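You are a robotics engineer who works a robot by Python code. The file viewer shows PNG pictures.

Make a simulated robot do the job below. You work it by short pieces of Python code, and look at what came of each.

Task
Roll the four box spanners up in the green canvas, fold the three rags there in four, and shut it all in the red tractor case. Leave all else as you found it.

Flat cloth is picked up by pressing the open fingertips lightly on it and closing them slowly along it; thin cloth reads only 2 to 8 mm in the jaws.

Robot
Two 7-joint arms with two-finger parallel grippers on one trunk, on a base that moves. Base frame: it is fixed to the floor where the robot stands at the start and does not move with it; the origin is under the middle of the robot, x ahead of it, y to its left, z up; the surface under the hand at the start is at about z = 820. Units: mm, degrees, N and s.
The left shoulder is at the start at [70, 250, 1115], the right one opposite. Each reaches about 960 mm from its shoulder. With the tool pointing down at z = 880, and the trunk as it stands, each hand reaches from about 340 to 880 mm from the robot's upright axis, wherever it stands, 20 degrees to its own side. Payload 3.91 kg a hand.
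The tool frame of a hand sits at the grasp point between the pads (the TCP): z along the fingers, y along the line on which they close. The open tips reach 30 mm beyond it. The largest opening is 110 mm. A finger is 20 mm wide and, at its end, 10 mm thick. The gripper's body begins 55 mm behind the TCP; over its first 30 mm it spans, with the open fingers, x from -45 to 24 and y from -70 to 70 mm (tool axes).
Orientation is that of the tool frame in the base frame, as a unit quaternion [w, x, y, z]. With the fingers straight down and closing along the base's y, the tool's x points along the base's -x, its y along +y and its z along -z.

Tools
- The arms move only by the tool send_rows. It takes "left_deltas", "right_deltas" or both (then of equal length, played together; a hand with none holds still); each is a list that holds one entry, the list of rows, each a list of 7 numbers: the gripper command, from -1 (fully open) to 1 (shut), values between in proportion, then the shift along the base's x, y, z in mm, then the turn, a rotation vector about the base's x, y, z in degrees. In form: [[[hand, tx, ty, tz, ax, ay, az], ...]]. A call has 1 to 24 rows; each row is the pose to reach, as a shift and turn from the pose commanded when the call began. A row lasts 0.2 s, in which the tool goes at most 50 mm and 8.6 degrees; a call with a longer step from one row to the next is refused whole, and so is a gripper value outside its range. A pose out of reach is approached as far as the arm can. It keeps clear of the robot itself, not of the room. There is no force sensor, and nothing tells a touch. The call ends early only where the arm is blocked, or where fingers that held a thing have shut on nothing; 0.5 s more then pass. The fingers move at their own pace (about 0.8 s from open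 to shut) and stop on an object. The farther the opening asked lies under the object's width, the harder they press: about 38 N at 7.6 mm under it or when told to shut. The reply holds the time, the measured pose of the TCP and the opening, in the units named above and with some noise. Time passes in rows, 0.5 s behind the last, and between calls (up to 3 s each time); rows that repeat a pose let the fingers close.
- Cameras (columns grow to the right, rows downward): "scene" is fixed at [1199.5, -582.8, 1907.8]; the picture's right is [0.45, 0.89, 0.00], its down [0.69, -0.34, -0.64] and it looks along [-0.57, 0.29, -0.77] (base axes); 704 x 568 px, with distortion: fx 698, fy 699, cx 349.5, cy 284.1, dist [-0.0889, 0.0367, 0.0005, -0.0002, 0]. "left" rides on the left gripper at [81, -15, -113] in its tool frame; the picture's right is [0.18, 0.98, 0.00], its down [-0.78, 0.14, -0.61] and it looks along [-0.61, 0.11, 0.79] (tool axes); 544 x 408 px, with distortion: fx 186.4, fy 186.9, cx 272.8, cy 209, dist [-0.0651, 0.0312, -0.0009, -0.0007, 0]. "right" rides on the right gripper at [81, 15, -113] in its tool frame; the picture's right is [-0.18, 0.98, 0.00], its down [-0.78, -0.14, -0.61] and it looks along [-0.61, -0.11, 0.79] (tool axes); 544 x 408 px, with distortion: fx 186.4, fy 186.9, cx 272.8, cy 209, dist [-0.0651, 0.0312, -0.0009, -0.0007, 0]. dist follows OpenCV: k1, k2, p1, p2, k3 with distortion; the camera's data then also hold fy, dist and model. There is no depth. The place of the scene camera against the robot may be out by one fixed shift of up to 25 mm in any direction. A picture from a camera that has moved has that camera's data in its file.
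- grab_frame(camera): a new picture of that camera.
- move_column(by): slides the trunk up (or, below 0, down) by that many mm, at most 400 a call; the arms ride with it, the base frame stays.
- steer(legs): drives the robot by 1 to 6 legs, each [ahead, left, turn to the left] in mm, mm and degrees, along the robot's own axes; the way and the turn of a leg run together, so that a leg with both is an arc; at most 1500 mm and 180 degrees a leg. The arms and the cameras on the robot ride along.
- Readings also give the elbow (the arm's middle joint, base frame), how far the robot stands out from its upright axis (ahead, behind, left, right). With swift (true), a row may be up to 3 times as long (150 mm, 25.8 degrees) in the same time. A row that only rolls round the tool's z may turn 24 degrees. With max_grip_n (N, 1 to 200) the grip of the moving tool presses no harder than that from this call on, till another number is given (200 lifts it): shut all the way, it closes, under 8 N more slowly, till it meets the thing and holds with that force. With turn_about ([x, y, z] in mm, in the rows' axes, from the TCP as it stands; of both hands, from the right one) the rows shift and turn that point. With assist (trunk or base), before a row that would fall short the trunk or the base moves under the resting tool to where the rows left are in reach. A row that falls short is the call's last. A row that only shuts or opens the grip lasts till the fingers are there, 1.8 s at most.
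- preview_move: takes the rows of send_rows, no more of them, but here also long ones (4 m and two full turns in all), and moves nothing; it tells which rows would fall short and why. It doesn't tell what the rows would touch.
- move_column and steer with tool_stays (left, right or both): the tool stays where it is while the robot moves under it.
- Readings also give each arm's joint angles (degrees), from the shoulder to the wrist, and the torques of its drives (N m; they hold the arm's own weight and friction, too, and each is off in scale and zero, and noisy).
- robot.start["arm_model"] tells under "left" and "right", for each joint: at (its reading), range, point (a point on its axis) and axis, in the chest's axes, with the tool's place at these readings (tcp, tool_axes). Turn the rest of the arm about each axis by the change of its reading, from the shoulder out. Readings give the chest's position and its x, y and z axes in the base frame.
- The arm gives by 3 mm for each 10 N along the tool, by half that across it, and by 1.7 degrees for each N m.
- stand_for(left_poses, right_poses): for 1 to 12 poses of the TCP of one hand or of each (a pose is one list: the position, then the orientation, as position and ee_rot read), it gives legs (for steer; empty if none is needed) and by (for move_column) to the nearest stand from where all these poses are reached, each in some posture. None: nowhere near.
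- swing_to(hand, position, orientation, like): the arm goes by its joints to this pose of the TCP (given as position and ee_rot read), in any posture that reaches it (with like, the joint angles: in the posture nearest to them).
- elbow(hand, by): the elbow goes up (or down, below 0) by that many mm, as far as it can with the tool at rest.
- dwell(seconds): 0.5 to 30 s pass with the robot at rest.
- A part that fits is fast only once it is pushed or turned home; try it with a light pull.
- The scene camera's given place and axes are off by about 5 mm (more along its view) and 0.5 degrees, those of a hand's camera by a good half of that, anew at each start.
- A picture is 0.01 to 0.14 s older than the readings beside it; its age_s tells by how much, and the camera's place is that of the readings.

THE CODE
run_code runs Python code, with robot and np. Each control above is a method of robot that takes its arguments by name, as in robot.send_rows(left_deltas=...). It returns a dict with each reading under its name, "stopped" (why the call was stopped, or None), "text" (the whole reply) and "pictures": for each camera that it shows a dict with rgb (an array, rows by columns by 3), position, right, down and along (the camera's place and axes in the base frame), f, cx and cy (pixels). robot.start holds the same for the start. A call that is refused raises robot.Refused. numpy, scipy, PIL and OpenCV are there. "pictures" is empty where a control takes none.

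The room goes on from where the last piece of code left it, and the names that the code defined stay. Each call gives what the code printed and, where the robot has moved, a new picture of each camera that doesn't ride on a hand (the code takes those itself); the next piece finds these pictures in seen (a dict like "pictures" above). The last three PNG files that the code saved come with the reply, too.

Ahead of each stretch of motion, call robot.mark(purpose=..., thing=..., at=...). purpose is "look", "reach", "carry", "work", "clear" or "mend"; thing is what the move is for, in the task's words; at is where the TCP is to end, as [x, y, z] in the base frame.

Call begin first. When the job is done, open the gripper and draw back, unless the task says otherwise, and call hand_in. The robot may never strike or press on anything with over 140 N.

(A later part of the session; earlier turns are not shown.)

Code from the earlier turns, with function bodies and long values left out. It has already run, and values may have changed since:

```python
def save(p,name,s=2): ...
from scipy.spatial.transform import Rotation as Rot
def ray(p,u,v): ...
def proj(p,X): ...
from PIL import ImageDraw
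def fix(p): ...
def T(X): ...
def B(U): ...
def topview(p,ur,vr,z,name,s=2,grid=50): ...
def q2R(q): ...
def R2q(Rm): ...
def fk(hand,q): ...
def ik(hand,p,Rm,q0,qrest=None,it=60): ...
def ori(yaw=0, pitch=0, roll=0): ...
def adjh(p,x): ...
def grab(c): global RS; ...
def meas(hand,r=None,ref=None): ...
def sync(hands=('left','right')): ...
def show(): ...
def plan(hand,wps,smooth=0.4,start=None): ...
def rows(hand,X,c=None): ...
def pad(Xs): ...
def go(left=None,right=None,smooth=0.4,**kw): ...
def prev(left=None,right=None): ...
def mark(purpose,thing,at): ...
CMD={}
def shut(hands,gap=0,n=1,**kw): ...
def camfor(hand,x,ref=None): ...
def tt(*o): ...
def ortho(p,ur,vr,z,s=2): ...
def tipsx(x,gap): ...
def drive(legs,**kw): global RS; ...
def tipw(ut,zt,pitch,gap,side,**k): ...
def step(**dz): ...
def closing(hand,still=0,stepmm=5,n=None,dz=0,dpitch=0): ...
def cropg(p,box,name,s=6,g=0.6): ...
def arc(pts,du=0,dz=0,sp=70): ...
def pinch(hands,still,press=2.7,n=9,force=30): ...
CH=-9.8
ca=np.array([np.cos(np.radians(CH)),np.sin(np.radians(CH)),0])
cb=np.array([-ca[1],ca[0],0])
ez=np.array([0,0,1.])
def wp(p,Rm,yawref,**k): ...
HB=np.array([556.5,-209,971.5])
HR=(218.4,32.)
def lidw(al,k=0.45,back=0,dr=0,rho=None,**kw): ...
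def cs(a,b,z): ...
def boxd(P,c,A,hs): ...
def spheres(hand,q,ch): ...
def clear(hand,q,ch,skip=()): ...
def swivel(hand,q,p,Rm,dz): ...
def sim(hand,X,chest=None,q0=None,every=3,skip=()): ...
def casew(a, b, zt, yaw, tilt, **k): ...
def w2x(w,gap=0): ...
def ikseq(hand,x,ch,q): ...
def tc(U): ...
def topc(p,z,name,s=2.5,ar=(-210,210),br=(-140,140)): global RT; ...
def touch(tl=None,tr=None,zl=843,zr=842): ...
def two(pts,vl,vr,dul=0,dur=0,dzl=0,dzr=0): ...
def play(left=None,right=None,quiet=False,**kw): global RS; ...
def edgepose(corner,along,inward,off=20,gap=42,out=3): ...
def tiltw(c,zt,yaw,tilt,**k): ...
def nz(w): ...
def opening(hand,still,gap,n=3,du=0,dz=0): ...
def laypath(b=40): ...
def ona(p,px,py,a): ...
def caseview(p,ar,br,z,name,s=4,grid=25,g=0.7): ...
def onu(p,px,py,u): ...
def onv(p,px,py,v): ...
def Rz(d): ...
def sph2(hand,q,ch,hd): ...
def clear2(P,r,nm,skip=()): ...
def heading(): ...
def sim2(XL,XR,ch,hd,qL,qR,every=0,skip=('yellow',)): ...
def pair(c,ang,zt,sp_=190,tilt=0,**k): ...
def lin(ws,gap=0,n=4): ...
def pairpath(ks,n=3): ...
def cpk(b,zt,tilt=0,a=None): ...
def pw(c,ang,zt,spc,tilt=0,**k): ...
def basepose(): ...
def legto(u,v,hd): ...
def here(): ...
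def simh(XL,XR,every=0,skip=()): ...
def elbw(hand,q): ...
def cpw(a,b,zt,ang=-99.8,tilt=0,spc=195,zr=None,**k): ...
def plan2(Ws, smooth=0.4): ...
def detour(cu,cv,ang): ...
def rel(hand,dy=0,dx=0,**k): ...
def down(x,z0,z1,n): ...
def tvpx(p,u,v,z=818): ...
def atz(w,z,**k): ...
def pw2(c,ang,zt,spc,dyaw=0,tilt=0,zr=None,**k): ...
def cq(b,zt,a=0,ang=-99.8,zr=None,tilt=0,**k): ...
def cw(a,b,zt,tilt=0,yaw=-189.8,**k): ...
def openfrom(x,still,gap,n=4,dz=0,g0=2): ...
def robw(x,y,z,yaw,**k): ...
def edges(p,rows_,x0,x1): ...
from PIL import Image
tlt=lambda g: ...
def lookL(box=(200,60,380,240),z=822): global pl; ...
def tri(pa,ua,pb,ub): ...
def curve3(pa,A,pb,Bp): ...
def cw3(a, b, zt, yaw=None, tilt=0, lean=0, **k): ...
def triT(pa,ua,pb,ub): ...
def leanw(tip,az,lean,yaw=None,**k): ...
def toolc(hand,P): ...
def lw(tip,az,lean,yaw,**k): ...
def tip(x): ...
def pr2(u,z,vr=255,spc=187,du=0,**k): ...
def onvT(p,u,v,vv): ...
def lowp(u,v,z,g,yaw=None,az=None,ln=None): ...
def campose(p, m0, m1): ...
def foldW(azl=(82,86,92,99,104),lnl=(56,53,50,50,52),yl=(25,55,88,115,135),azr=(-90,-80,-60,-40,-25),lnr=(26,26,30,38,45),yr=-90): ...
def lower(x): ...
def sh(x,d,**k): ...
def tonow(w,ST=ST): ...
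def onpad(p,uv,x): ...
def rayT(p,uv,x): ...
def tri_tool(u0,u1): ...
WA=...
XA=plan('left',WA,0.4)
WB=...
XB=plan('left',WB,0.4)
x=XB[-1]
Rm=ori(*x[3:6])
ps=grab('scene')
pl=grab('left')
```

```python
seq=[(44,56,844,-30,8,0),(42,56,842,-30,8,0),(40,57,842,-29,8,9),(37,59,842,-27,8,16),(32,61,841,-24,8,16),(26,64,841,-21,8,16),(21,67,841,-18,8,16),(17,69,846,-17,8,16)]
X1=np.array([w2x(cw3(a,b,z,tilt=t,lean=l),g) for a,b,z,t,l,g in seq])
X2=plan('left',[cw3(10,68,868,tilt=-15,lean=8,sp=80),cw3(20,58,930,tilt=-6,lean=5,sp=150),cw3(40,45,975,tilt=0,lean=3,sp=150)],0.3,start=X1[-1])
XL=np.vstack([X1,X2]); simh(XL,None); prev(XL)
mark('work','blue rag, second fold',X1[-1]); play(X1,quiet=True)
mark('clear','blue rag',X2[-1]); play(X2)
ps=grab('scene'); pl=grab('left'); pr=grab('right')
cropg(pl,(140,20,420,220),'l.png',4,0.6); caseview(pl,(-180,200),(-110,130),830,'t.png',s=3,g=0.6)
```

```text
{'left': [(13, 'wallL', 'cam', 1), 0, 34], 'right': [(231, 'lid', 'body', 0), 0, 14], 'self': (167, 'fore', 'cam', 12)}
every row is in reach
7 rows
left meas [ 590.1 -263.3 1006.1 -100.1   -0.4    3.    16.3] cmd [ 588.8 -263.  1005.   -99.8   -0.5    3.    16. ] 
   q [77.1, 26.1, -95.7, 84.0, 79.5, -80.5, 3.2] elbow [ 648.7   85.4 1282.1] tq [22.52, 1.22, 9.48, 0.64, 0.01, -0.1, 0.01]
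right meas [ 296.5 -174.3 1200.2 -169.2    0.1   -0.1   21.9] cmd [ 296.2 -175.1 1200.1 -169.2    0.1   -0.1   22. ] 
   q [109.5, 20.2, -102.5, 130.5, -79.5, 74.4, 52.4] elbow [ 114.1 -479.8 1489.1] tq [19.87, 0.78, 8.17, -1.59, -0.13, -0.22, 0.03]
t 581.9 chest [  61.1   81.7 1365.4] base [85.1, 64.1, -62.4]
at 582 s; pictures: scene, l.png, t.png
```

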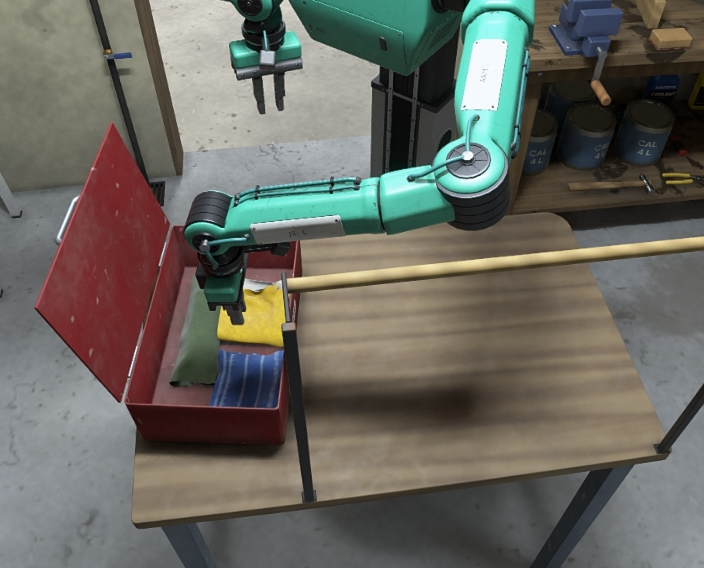

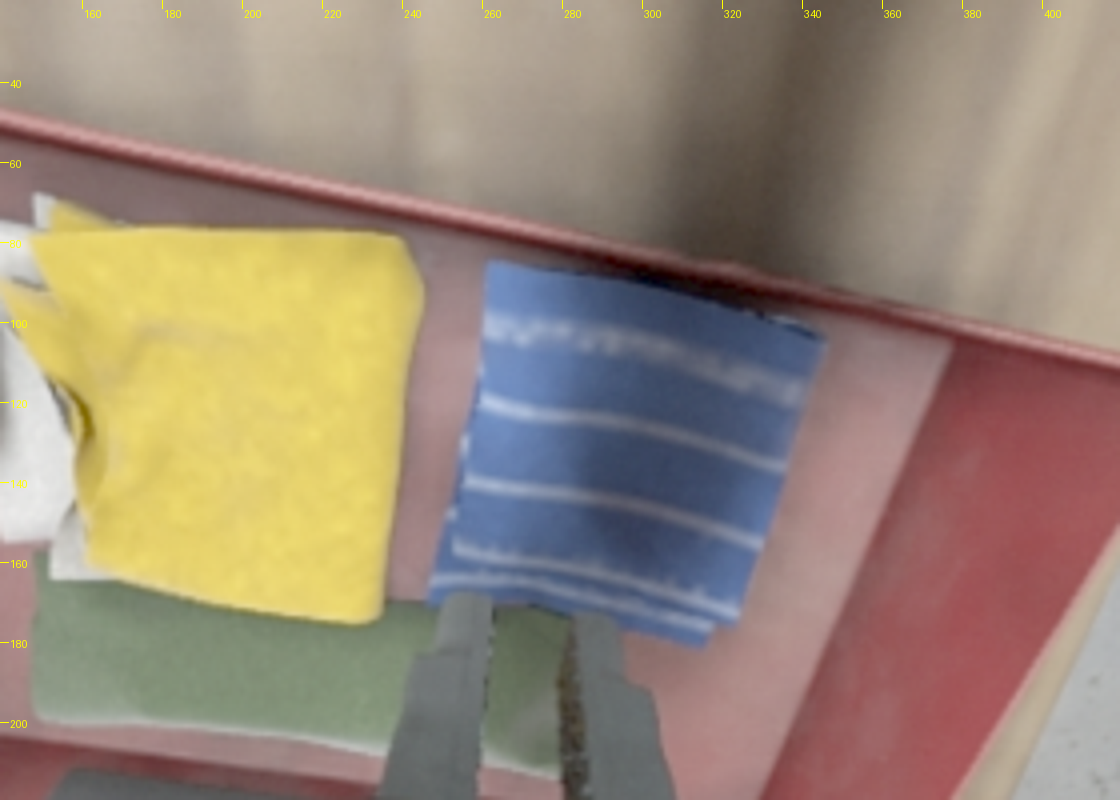

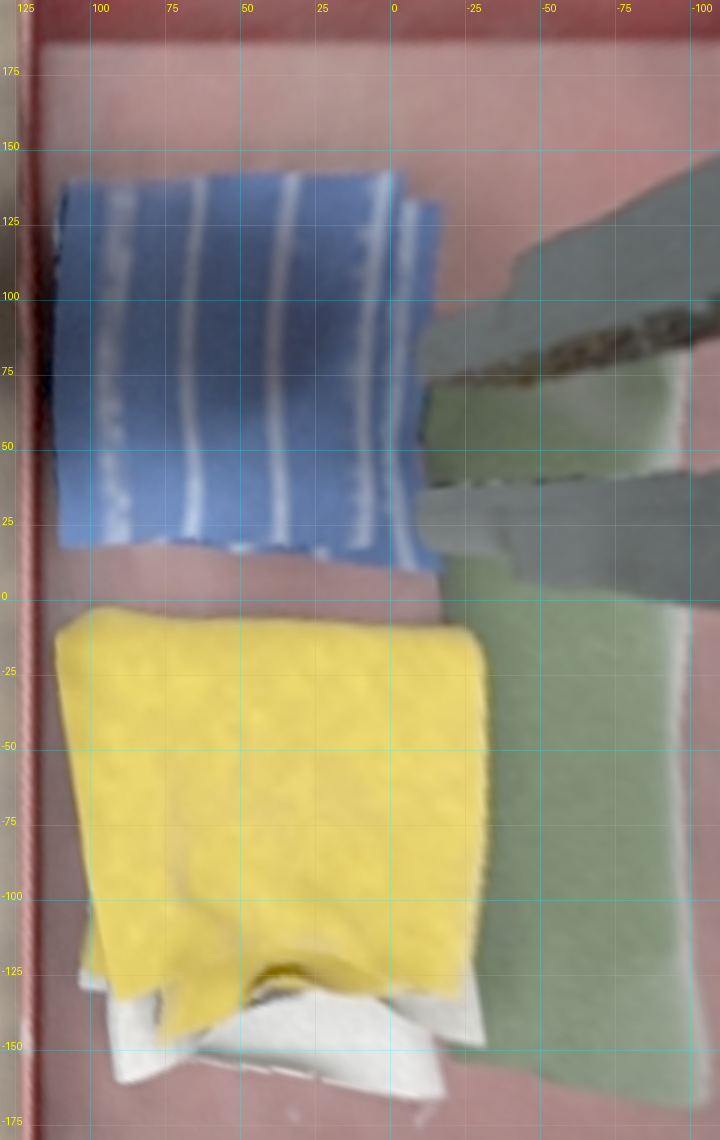

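```python
cropg(pr,(250,0,400,100),'r.png',8,0.7); cropg(pl,(110,40,260,210),'l.png',7,0.7); cropg(ps,(160,250,310,420),'s.png',7,0.7)
print(HB,HR,CH)
```

```text
[ 556.5 -209.   971.5] (218.4, 32.0) -9.8
at 582 s; pictures: r.png, l.png, s.png
```

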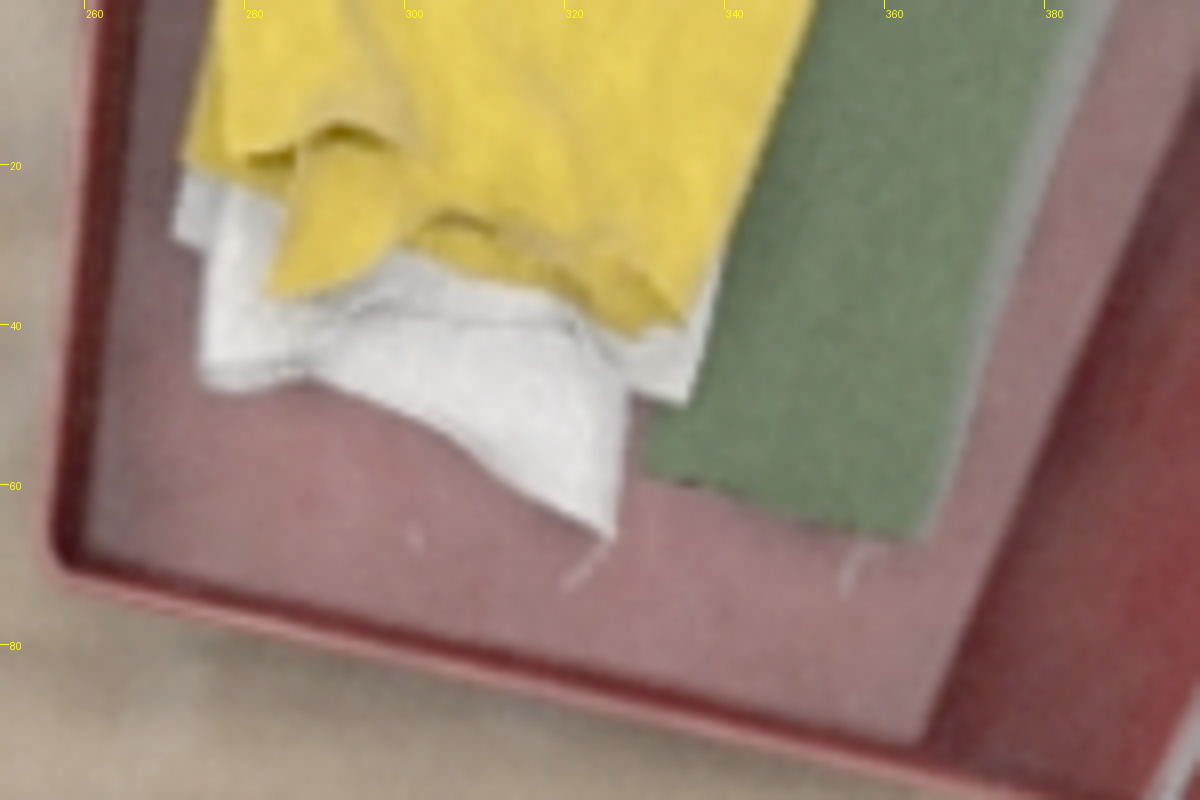

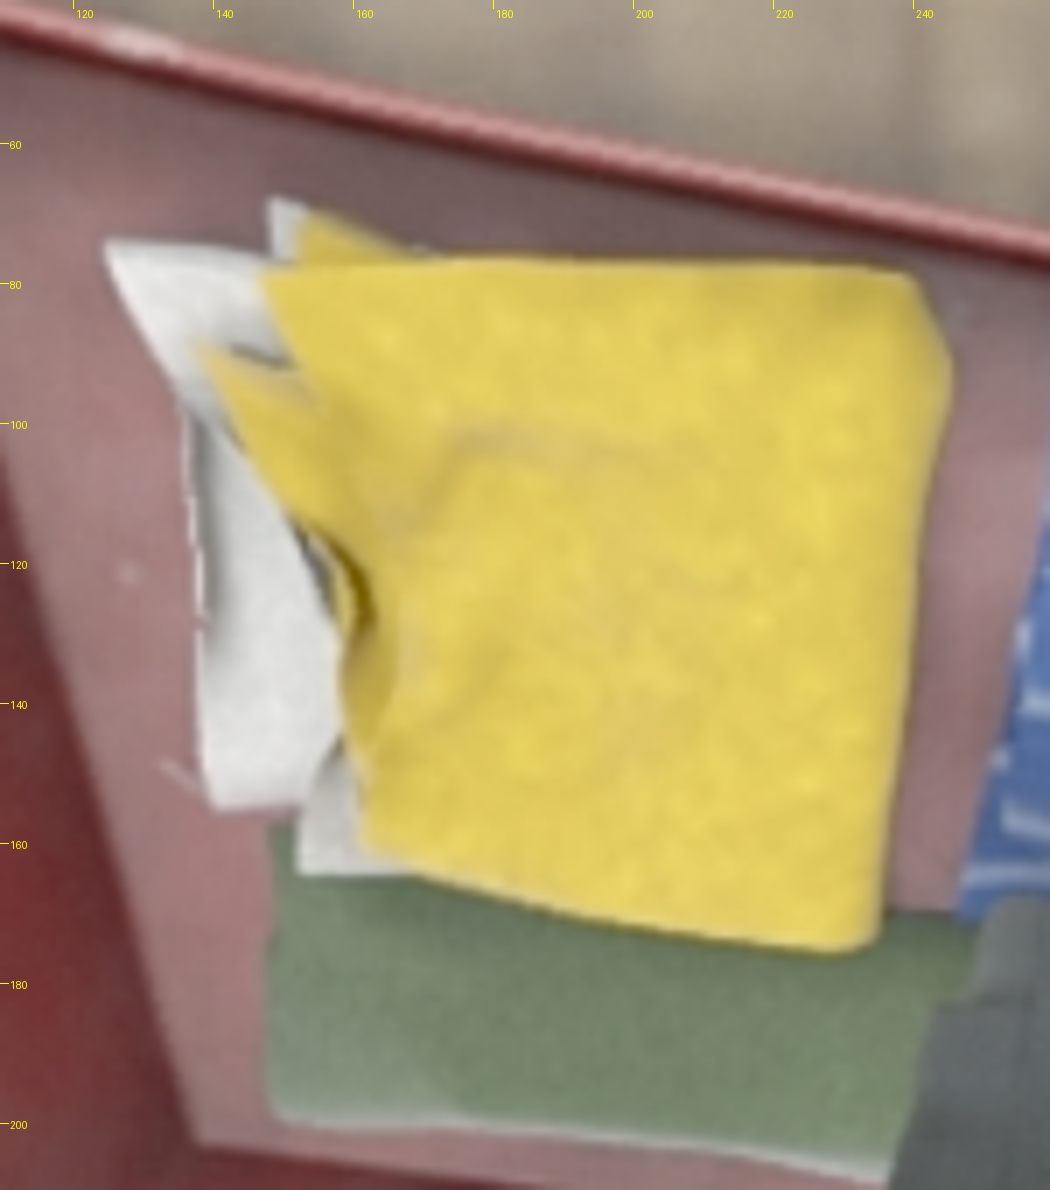

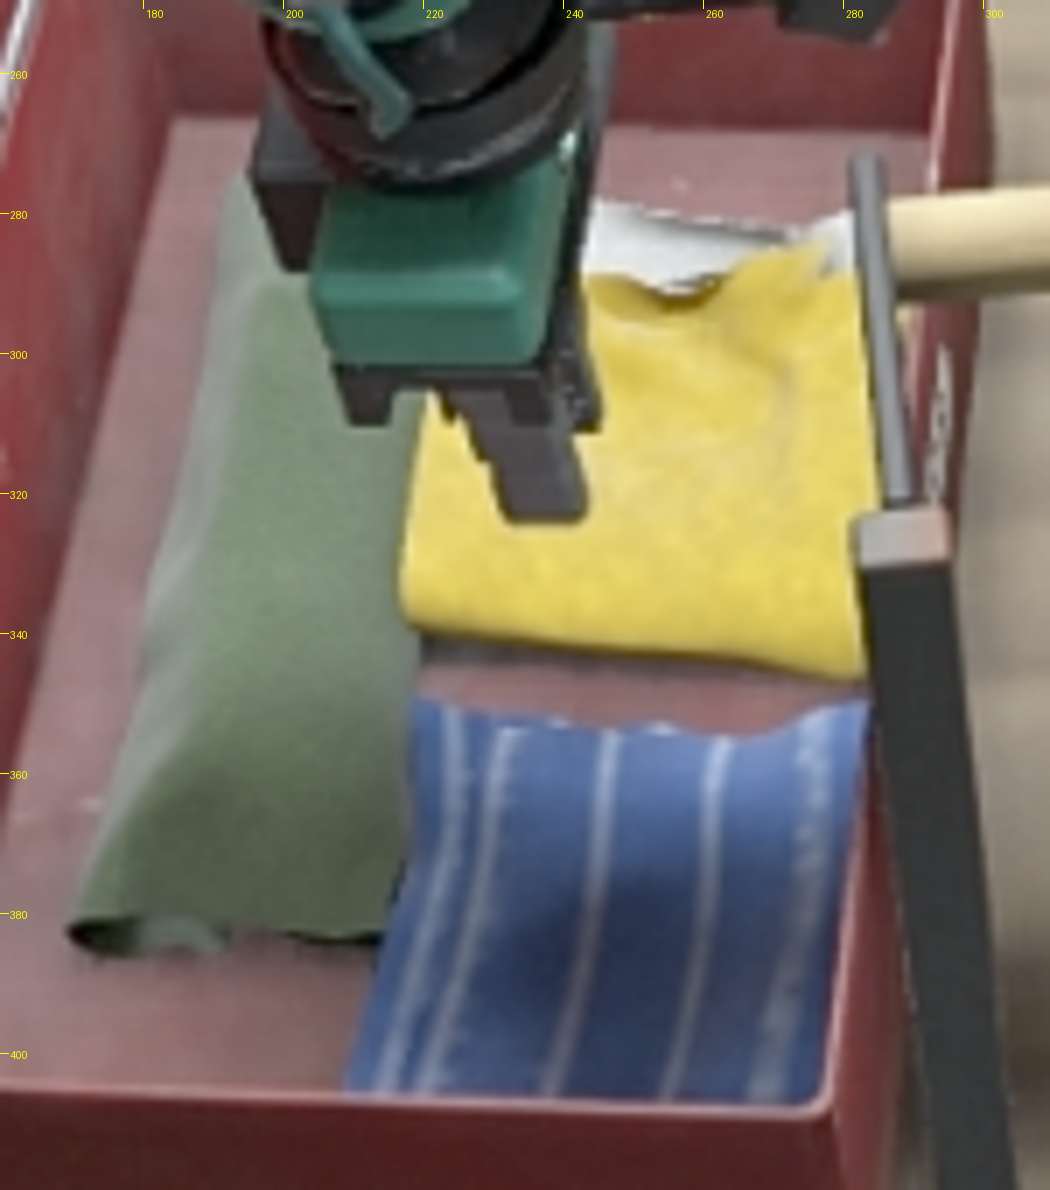

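```python
def lidw2(al,k=0.45,back=0,dr=0,yaw=CH-180,**kw):
    Ra=lambda a:Rot.from_rotvec(ca*np.radians(a)).as_matrix()
    hg=HB-HR[0]*cb-HR[1]*ez
    p=hg+Ra(al)@(HB-hg+dr*cb); Rm=Ra(k*al)@ori(yaw)
    return wp(p-(20+back)*Rm[:,2],Rm,yaw,**kw)
print(tc(tip(w2x(lidw2(104.6,dr=2),0))), tc(HB))
XLo=plan('left',[cw3(10,80,1060),cw3(-40,260,1080,yaw=-80)],0.4)
WR=[cw(-230,-80,1240,yaw=-180),casew(-90,-235,1245,CH-180,0),lidw2(104.6,back=55,dr=2),lidw2(104.6,dr=2)]+[lidw2(a,dr=2) for a in np.linspace(100,0,11)]+[lidw2(0,back=60)]
XR=plan('right',WR,0.2)
simh(XLo,XR,every=4)
prev(XLo,XR)
```

```text
[  -1.  -206.4 1137.9] [ -1.   91.2 971.5]
0  l [ 77.  27. -96.  85.  80. -81.   4.] e0 (53, 'rod', 'elbow') r [ 110.   24. -103.  129.  -78.   75.   49.] e0 (212, 'lid', 'body') 162
4  l [ 82.  44. -93. 113.  82. -85.  21.] e0 (33, 'rod', 'elbow') r [ 114.   40. -103.  116.  -73.   84.   31.] e0 (149, 'lid', 'body') 211
8  l [ 82.  60. -93. 128.  81. -85.  33.] e0 (46, 'rod', 'elbow') r [ 109.   33. -105.   84.  -73.   87.   14.] e0 (149, 'lid', 'body') 369
12  l [ 82.  60. -93. 128.  81. -85.  33.] e0 (46, 'rod', 'elbow') r [ 95.  25. -97.  51. -55.  93.  -8.] e0 (128, 'lid', 'box') 376
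16  l [ 82.  60. -93. 128.  81. -85.  33.] e0 (46, 'rod', 'elbow') r [ 85.  17. -92.  38. -46.  95. -13.] e0 (58, 'lid', 'box') 376
20  l [ 82.  60. -93. 128.  81. -85.  33.] e0 (46, 'rod', 'elbow') r [  93.   15. -101.   72.  -59.   73.   16.] e0 (64, 'lid', 'body') 219
24  l [ 82.  60. -93. 128.  81. -85.  33.] e0 (46, 'rod', 'elbow') r [  92.   -3. -115.   74.  -76.   63.   39.] e0 (126, 'lid', 'fore') 90
27  l [ 82.  60. -93. 128.  81. -85.  33.] e0 (46, 'rod', 'elbow') r [  95.   -6. -116.   75.  -77.   66.   43.] e0 (150, 'lid', 'elbow') 59
{'left': [(33, 'rod', 'elbow', 4), 0, 16], 'right': [(14, 'lid', 'body', 18), 0, 10], 'self': (59, 'wrist', 'wrist', 27)}
every row is in reach
at 582 s; pictures: scene
```

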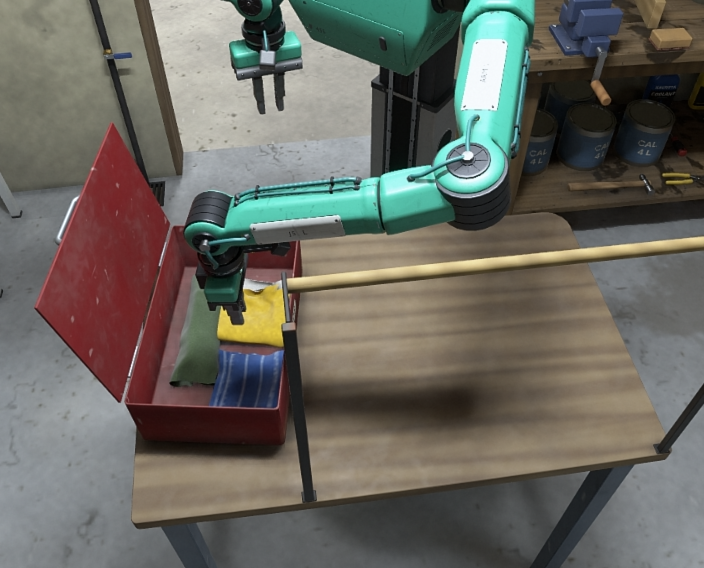

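```python
def barP(al,a=0,dr=0):
    Ra=Rot.from_rotvec(ca*np.radians(al)).as_matrix(); hg=HB-HR[0]*cb-HR[1]*ez
    return hg+Ra@(HB-hg+dr*cb)+a*ca
def overlay(p,pts,box,name,s,g=0.8):
    im=Image.fromarray((255*(p['rgb']/255.)**g).astype('u1')).crop(box); im=im.resize((im.width*s,im.height*s),Image.BICUBIC); d=ImageDraw.Draw(im)
    for P in pts:
        u,v=np.ravel(proj(p,B(P)))[:2]; x=(u+.5-box[0])*s; y=(v+.5-box[1])*s; d.ellipse([x-2,y-2,x+2,y+2],fill=(255,255,0))
    im.save(name)
overlay(ps,[barP(104.6,a) for a in range(-50,51,25)],(20,150,140,290),'s.png',7)
for wl in ([cw3(-10,75,1050),dict(u=430,v=60,z=1090,yaw=-75,pitch=0,roll=0)],[cw3(-10,70,1030),dict(u=380,v=120,z=1060,yaw=-60,pitch=0,roll=0)]):
    XLo=plan('left',wl,0.4); simh(XLo,XR)
```

```text
{'left': [(31, 'rod', 'elbow', 5), 74, 1], 'right': [(14, 'lid', 'body', 18), 0, 10], 'self': (119, 'wrist', 'cam', 2)}
{'left': [(30, 'rod', 'elbow', 5), 162, 1], 'right': [(14, 'lid', 'body', 18), 0, 10], 'self': (122, 'wrist', 'cam', 2)}
at 582 s; pictures: s.png
```

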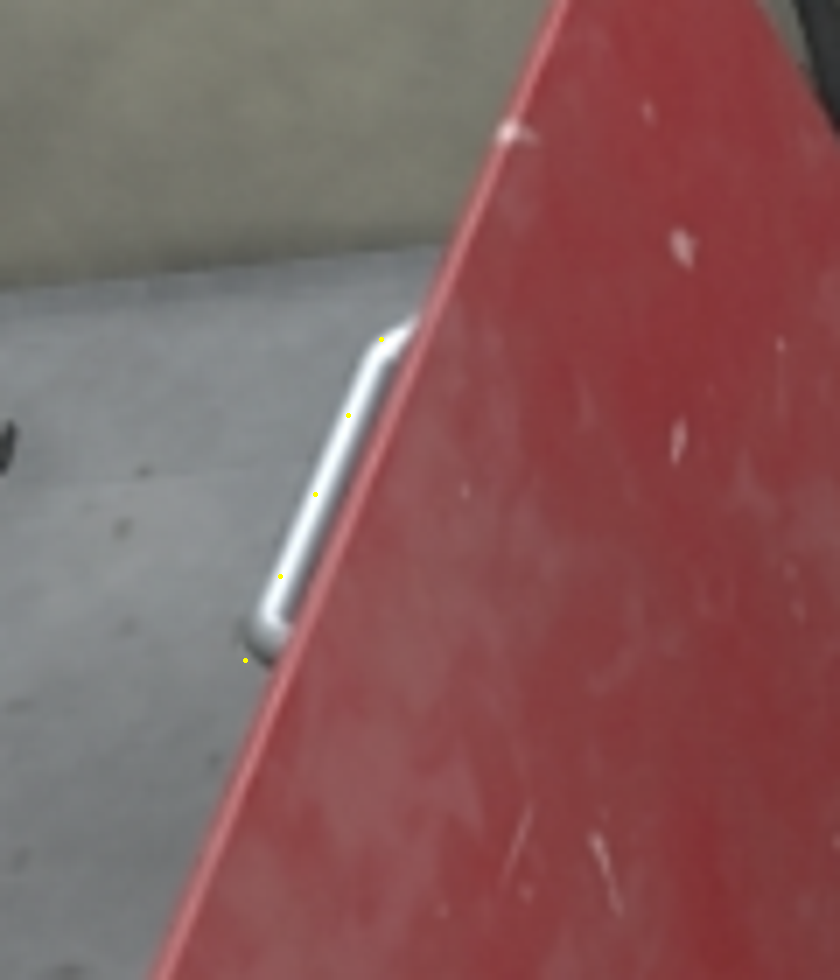

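```python
for wl in ([cw3(25,70,1010),dict(u=560,v=-10,z=1020,yaw=-90,pitch=0,roll=0)],[cw3(25,70,1005),dict(u=540,v=30,z=1000,yaw=-85,pitch=0,roll=0)]):
    XLo=plan('left',wl,0.4); print(simh(XLo,XR)[0].round())
print(np.array([tc(tip(x)) for x in XLo]).round())
```

```text
{'left': [(30, 'rod', 'elbow', 3), 0, 19], 'right': [(14, 'lid', 'body', 18), 0, 10], 'self': (75, 'wrist', 'wrist', 26)}
[ 74.  63. -99. 125.  70. -76.  20.]
{'left': [(31, 'rod', 'elbow', 3), 0, 14], 'right': [(14, 'lid', 'body', 18), 0, 10], 'self': (118, 'wrist', 'wrist', 26)}
[  70.   67. -101.  130.   65.  -73.   26.]
[[ 36.  52. 983.]
 [ 25.  75. 996.]
 [ 11. 113. 999.]
 [ -2. 154. 993.]
 [-16. 196. 988.]
 [-30. 237. 982.]
 [-43. 278. 976.]
 [-54. 311. 972.]
 [-58. 324. 970.]
 [-58. 324. 970.]]
at 582 s; pictures: none, as the robot has not moved
```

```python
XLo=plan('left',[cw3(25,70,1005),dict(u=540,v=30,z=1000,yaw=-85,pitch=0,roll=0,gap=40)],0.4)
WR=[cw(-215,-70,1232,yaw=-178),cw3(-95,-225,1232,yaw=CH-180,lean=18),lidw2(104.6,back=45,dr=2,sp=150)]
XR=plan('right',WR,0.4); simh(XLo,XR); print(np.array([tc(tip(x)) for x in XR]).round()); prev(XLo,XR)
mark('reach','lid handle of the red tractor case',XR[-1])
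play(XLo,XR)
pr=grab('right'); ps=grab('scene')
overlay(pr,[barP(104.6,a) for a in range(-50,51,25)],(150,20,400,260),'r.png',4)
```

```text
{'left': [(31, 'rod', 'elbow', 3), 0, 14], 'right': [(113, 'lid', 'body', 13), 0, 7], 'self': (141, 'wrist', 'cam', 1)}
[[-260.   70. 1174.]
 [-251.   41. 1186.]
 [-238.    2. 1202.]
 [-226.  -37. 1218.]
 [-209.  -74. 1229.]
 [-185. -108. 1232.]
 [-159. -142. 1232.]
 [-133. -175. 1232.]
 [-108. -207. 1231.]
 [ -83. -225. 1222.]
 [ -60. -230. 1207.]
 [ -36. -233. 1192.]
 [ -15. -237. 1177.]
 [  -3. -239. 1170.]
 [  -1. -239. 1169.]]
every row is in reach
15 rows
left meas [ 540.7   30.5 1000.3  -85.    -0.    -0.2   39.3] cmd [ 540.   30. 1000.  -85.    0.    0.   40.] 
   q [70.6, 67.4, -100.9, 130.4, 64.5, -73.4, 26.1] elbow [ 645.9  369.3 1304.9] tq [11.26, 5.67, 7.89, 2.24, 0.06, -0.06, 0.05]
right meas [ 499.1 -557.2 1188.6 -186.9   -7.3   46.5   21.9] cmd [ 496.5 -556.4 1189.  -186.7   -7.2   46.6   22. ] 
   q [86.8, 10.6, -90.9, 18.0, -46.5, 106.2, -21.1] elbow [ 184.1 -456.1 1343.8] tq [32.48, 0.64, 3.71, 0.27, 0.43, -0.03, 0.05]
t 585.5 chest [  61.7   82.6 1365.3] base [85.0, 64.1, -62.4]
at 586 s; pictures: scene, r.png
```

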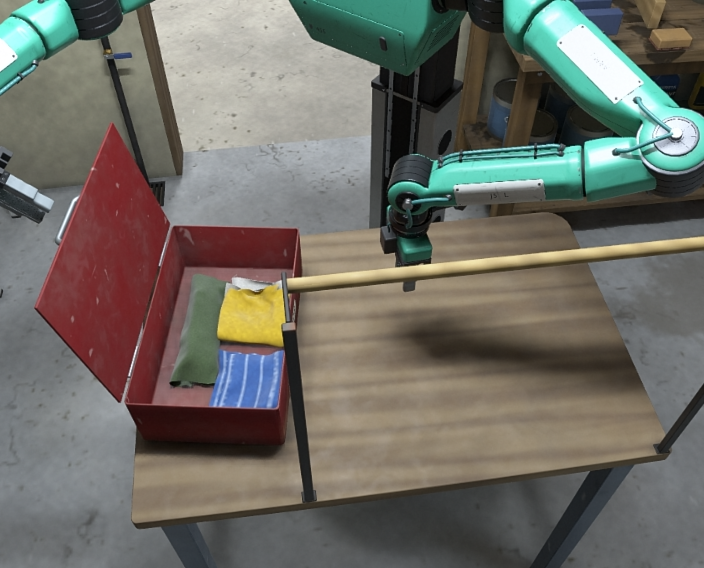

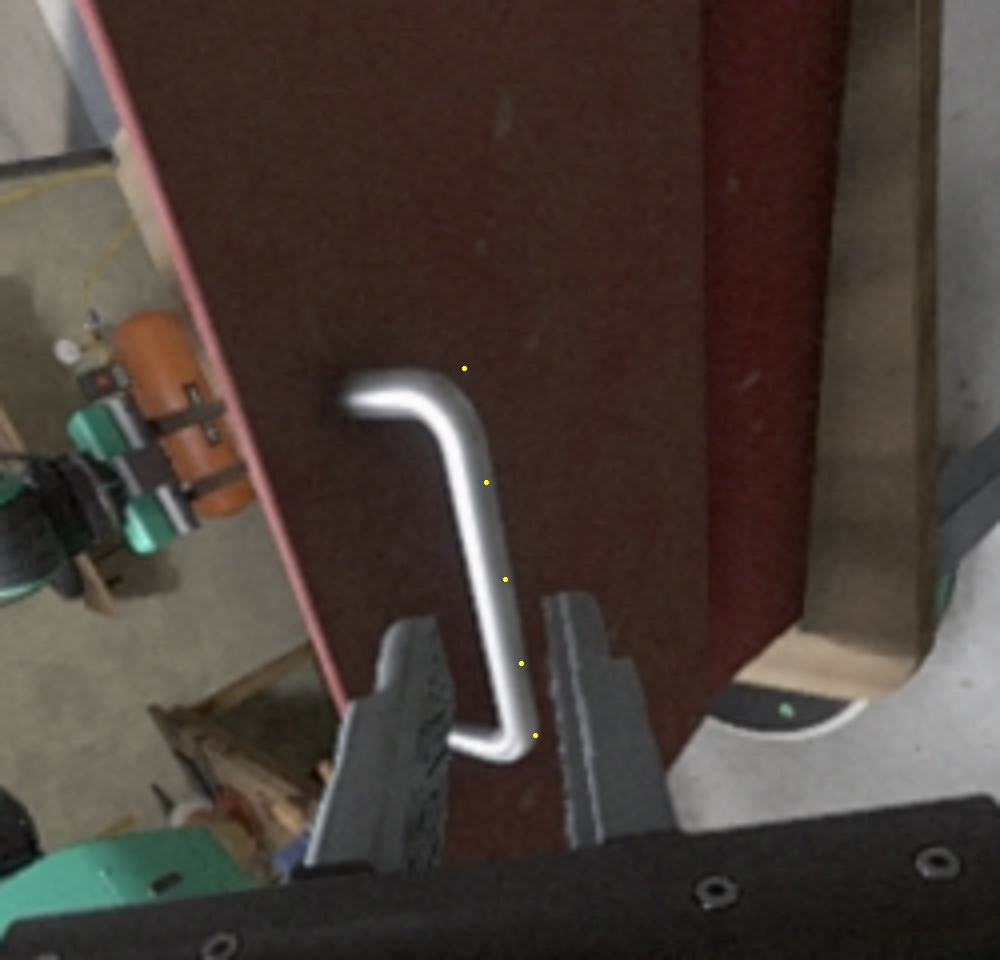

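```python
x=meas('right'); Rm=ori(*x[3:6]); t0=tip(x)
for s in (-1,1):
    P=t0+Rm@np.array([10,s*x[6]/2,0]); print(s,(proj(pr,B(P))[0]+.5-[150,20])*4)
print('pred bar in tool',((barP(104.6,0,2)-t0)@Rm).round(1))
for c in [(468,470),(487,570),(505,660)]:
    uv=(c[0]/4+150-.5,c[1]/4+20-.5); o,d=ray(pr,*uv); o2=T(o); d=(T(o+d)-o2)@Rm; o2=(o2-t0)@Rm
    print([ (o2+d*(z-o2[2])/d[2]).round(1) for z in (35,)])
print(triT(pr,(150+512/4,20+748/4),ps,(20+378/7,150+352/7)), barP(104.6,-47))
```

```text
-1 [442.9 608.1]
1 [548.1 590.3]
pred bar in tool [-2.8 -0.7 35. ]
[array([26.3, -3.3, 35. ])]
[array([ 1.3, -3.6, 35. ])]
[array([-25. ,  -3.7,  35. ])]
(array([ 455. , -499.1, 1150.6]), 9.8) [ 458.4 -501.  1142.8]
at 586 s; pictures: none, as the robot has not moved
```

```python
def offy(w,dy):
    Rm=ori(w['yaw'],w['pitch'],w['roll']); w=dict(w); p=np.array([w['u'],w['v'],w['z']])+dy*Rm[:,1]; w['u'],w['v'],w['z']=p; return w
X1=plan('right',[offy(lidw2(104.6,back=25,dr=2,sp=90,gap=21),-1.5),offy(lidw2(104.6,dr=2,sp=70,gap=20),-1.5)],0.2)
xg=X1[-1].copy(); xg[6]=0
mark('reach','lid handle of the red tractor case',xg)
play(None,np.vstack([X1,xg]),max_grip_n=15)
pr=grab('right'); ps=grab('scene')
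overlay(pr,[barP(104.6,a) for a in range(-50,51,25)],(150,20,400,260),'r.png',4)
```

```text
5 rows
left meas [541.4  30.4 999.9 -85.    0.1  -0.2  39.3] cmd [ 540.   30. 1000.  -85.    0.    0.   40.] 
   q [70.6, 67.4, -100.9, 130.4, 64.5, -73.4, 26.1] elbow [ 645.9  369.3 1304.9] tq [11.27, 7.51, 7.61, 2.74, 0.0, -0.1, 0.1]
right meas [ 504.3 -522.6 1158.5 -187.3   -7.2   46.5    9.9] cmd [ 502.3 -522.9 1159.4 -186.7   -7.2   46.6    0. ] 
   q [84.5, 16.3, -90.3, 34.1, -46.3, 97.4, -14.5] elbow [ 151.7 -478.8 1328.1] tq [32.15, 2.21, 6.65, 0.37, 0.6, 0.54, -0.21]
t 588.1 chest [  62.8   82.2 1365.3] base [85.1, 64.1, -62.4]
at 588 s; pictures: scene, r.png
```

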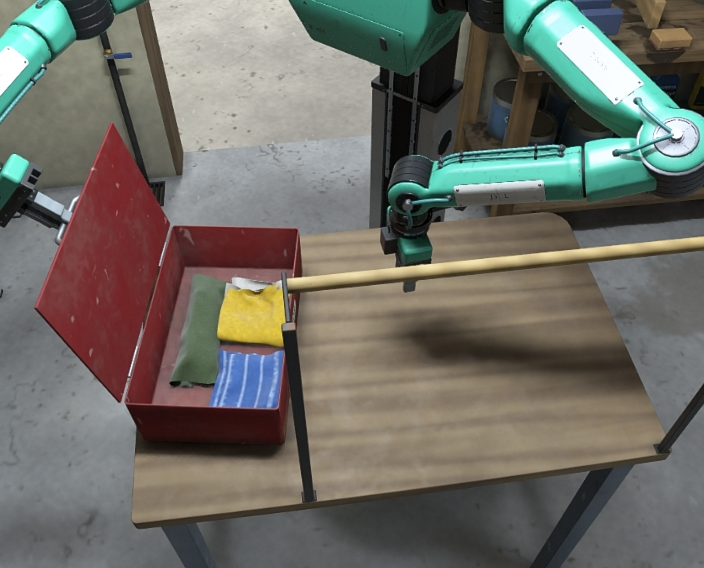

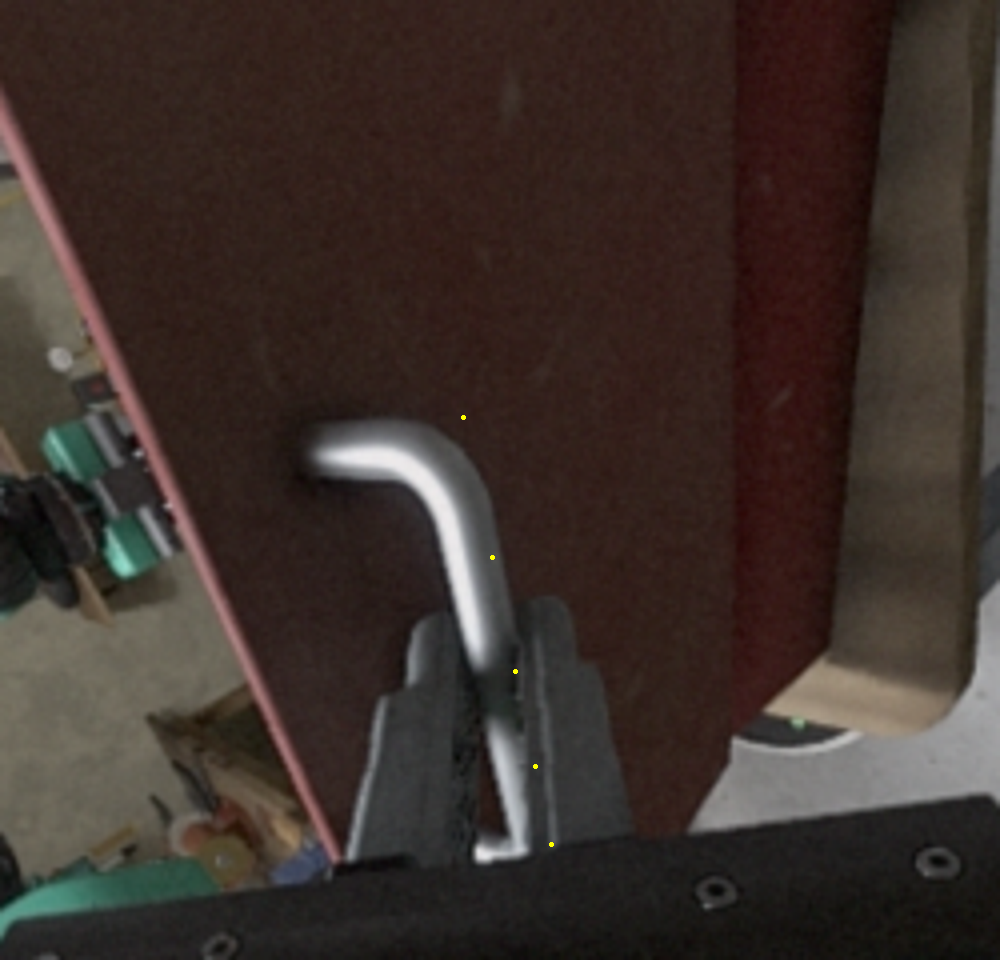

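```python
als=[100,92,84,76,68,60,52,44,36,28,20,13,7,3,0.3]
W=[offy(lidw2(a,dr=2,sp=(70 if a>95 else 130 if a>15 else 70 if a>5 else 35)),-1.5*a/104.6) for a in als]
XR=plan('right',W,0.4); simh(None,XR,skip=('lid',)); prev(None,XR)
mark('work','lid of the red tractor case',XR[-1])
play(None,XR)
pr=grab('right'); ps=grab('scene')
save(pr,'r.png'); cropg(ps,(100,190,340,460),'s.png',4,0.8)
```

```text
{'left': [(54, 'brL', 'elbow', 0), 0, 14], 'right': [(108, 'wallL', 'box', 22), 0, 16], 'self': (117, 'wrist', 'wrist', 22)}
every row is in reach
23 rows
left meas [ 540.4   30.4 1000.2  -85.    -0.    -0.2   39.3] cmd [ 540.   30. 1000.  -85.    0.    0.   40.] 
   q [70.6, 67.3, -100.9, 130.4, 64.4, -73.5, 26.3] elbow [ 646.1  368.4 1304.9] tq [10.76, 6.26, 7.12, 2.46, 0.1, -0.02, -0.02]
right meas [ 558.4 -209.9  996.1 -190.    -0.4   -0.2    9.9] cmd [ 556.8 -207.2  992.7 -189.8   -0.     0.1    0. ] 
   q [90.3, -6.7, -119.3, 72.4, -80.7, 61.9, 43.2] elbow [ 264.8 -369.8 1357.9] tq [18.82, -2.8, 7.14, 2.87, 1.55, 0.46, 0.01]
t 592.9 chest [  62.8   83.5 1365.6] base [85.1, 64.0, -62.4]
at 593 s; pictures: scene, r.png, s.png
```

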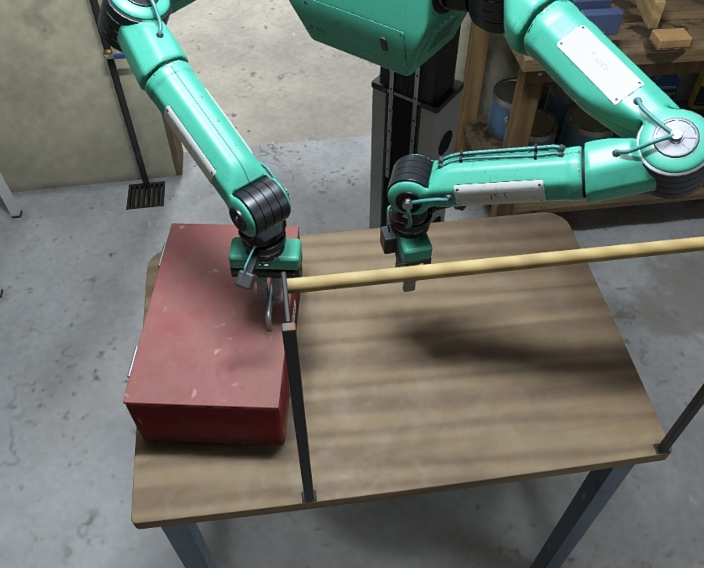

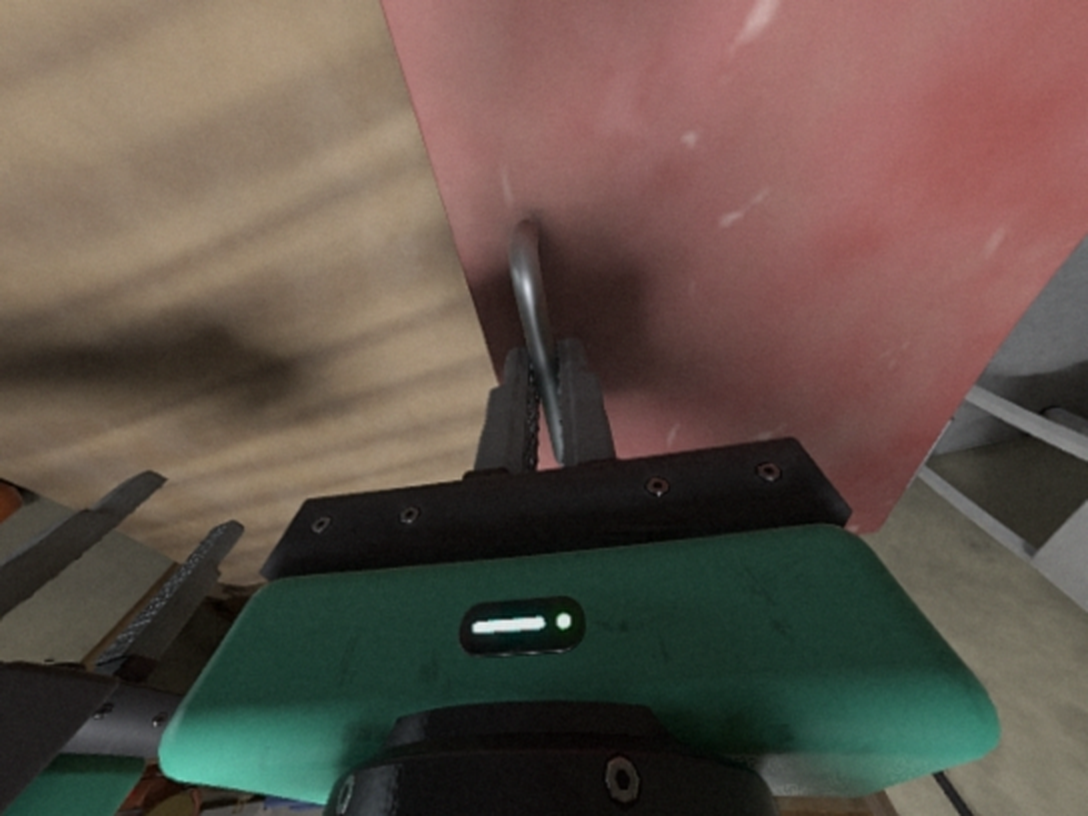

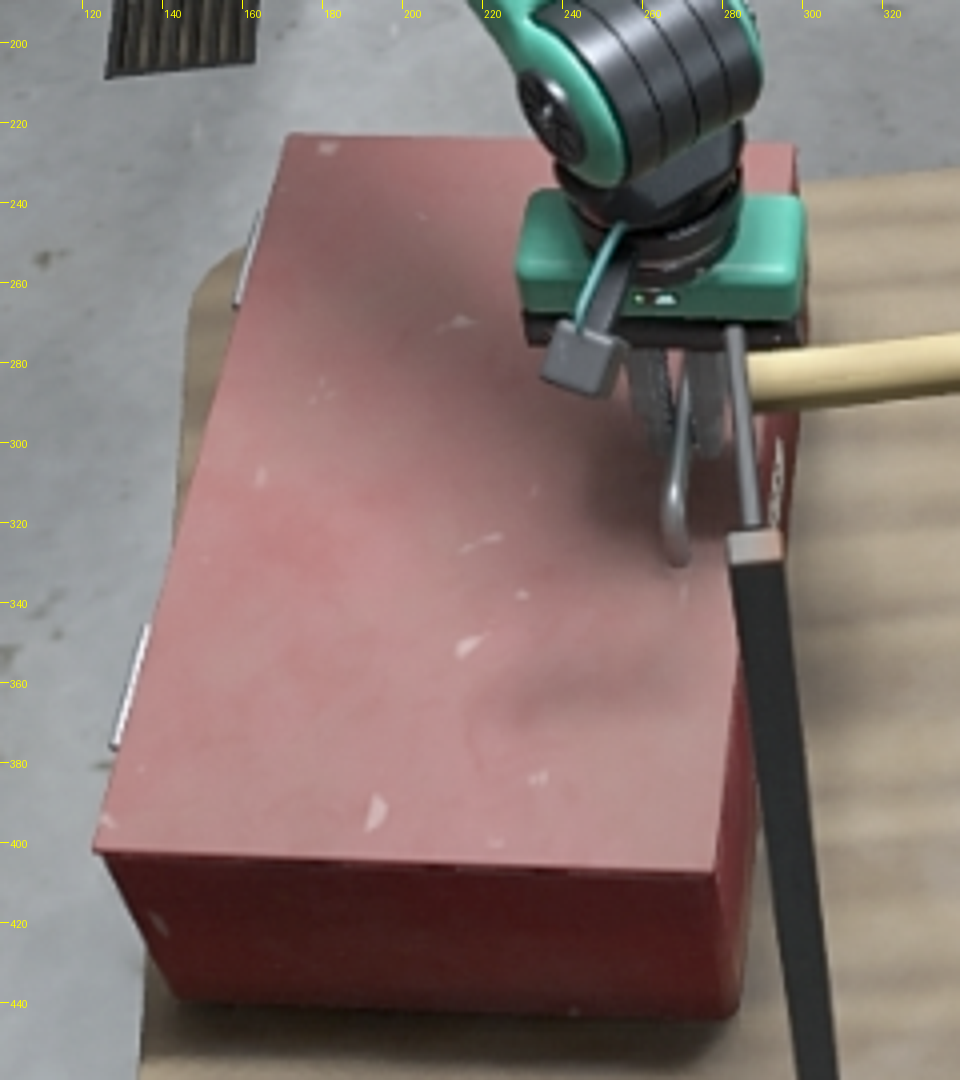

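```python
c=CMD['right'].copy(); m=meas('right')
x1=c.copy(); x1[:3]=(c[:3]+m[:3])/2; x1[6]=24
x2=c.copy(); x2[:3]=m[:3]+[0,0,2]; x2[6]=40
XR=np.vstack([x1,x2,plan('right',[dict(u=m[0]-3,v=m[1]-2,z=m[2]+45,gap=70,sp=130),dict(u=460,v=-270,z=1130,gap=110,sp=200)],0.4,start=x2)])
XL=plan('left',[dict(gap=110,t=1.0)],0.0)
simh(XL,XR,skip=('lid',)); prev(XL,XR)
mark('clear','red tractor case',XR[-1])
play(XL,XR,max_grip_n=200)
ps=grab('scene'); pr=grab('right'); pl=grab('left')
save(ps,'s.png'); save(pl,'l.png')
s0=robot.start['pictures']['scene']; Image.fromarray(np.hstack([s0['rgb'],ps['rgb']])).save('cmp.png')
```

```text
{'left': [(53, 'brL', 'elbow', 0), 0, 14], 'right': [(110, 'wallL', 'box', 0), 0, 16], 'self': (116, 'wrist', 'wrist', 0)}
every row is in reach
10 rows
left meas [ 539.9   30.  1000.4  -85.     0.3   -0.2  109.7] cmd [ 540.   30. 1000.  -85.    0.    0.  110.] 
   q [70.6, 67.3, -100.8, 130.3, 64.9, -73.4, 26.0] elbow [ 646.1  368.4 1304.9] tq [10.82, 6.36, 7.35, 2.85, -0.03, -0.18, 0.11]
right meas [ 459.9 -269.8 1130.  -189.9    0.1    0.1  110. ] cmd [ 460.  -270.  1130.  -189.8   -0.     0.1  110. ] 
   q [105.9, 11.6, -115.7, 97.7, -76.2, 66.4, 45.8] elbow [ 168.3 -452.7 1466.1] tq [24.23, 1.68, 9.46, -2.38, -0.04, -0.1, -0.02]
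t 595.7 chest [  61.3   83.7 1365.3] base [85.1, 64.1, -62.4]
at 596 s; pictures: scene, s.png, l.png, cmp.png
```

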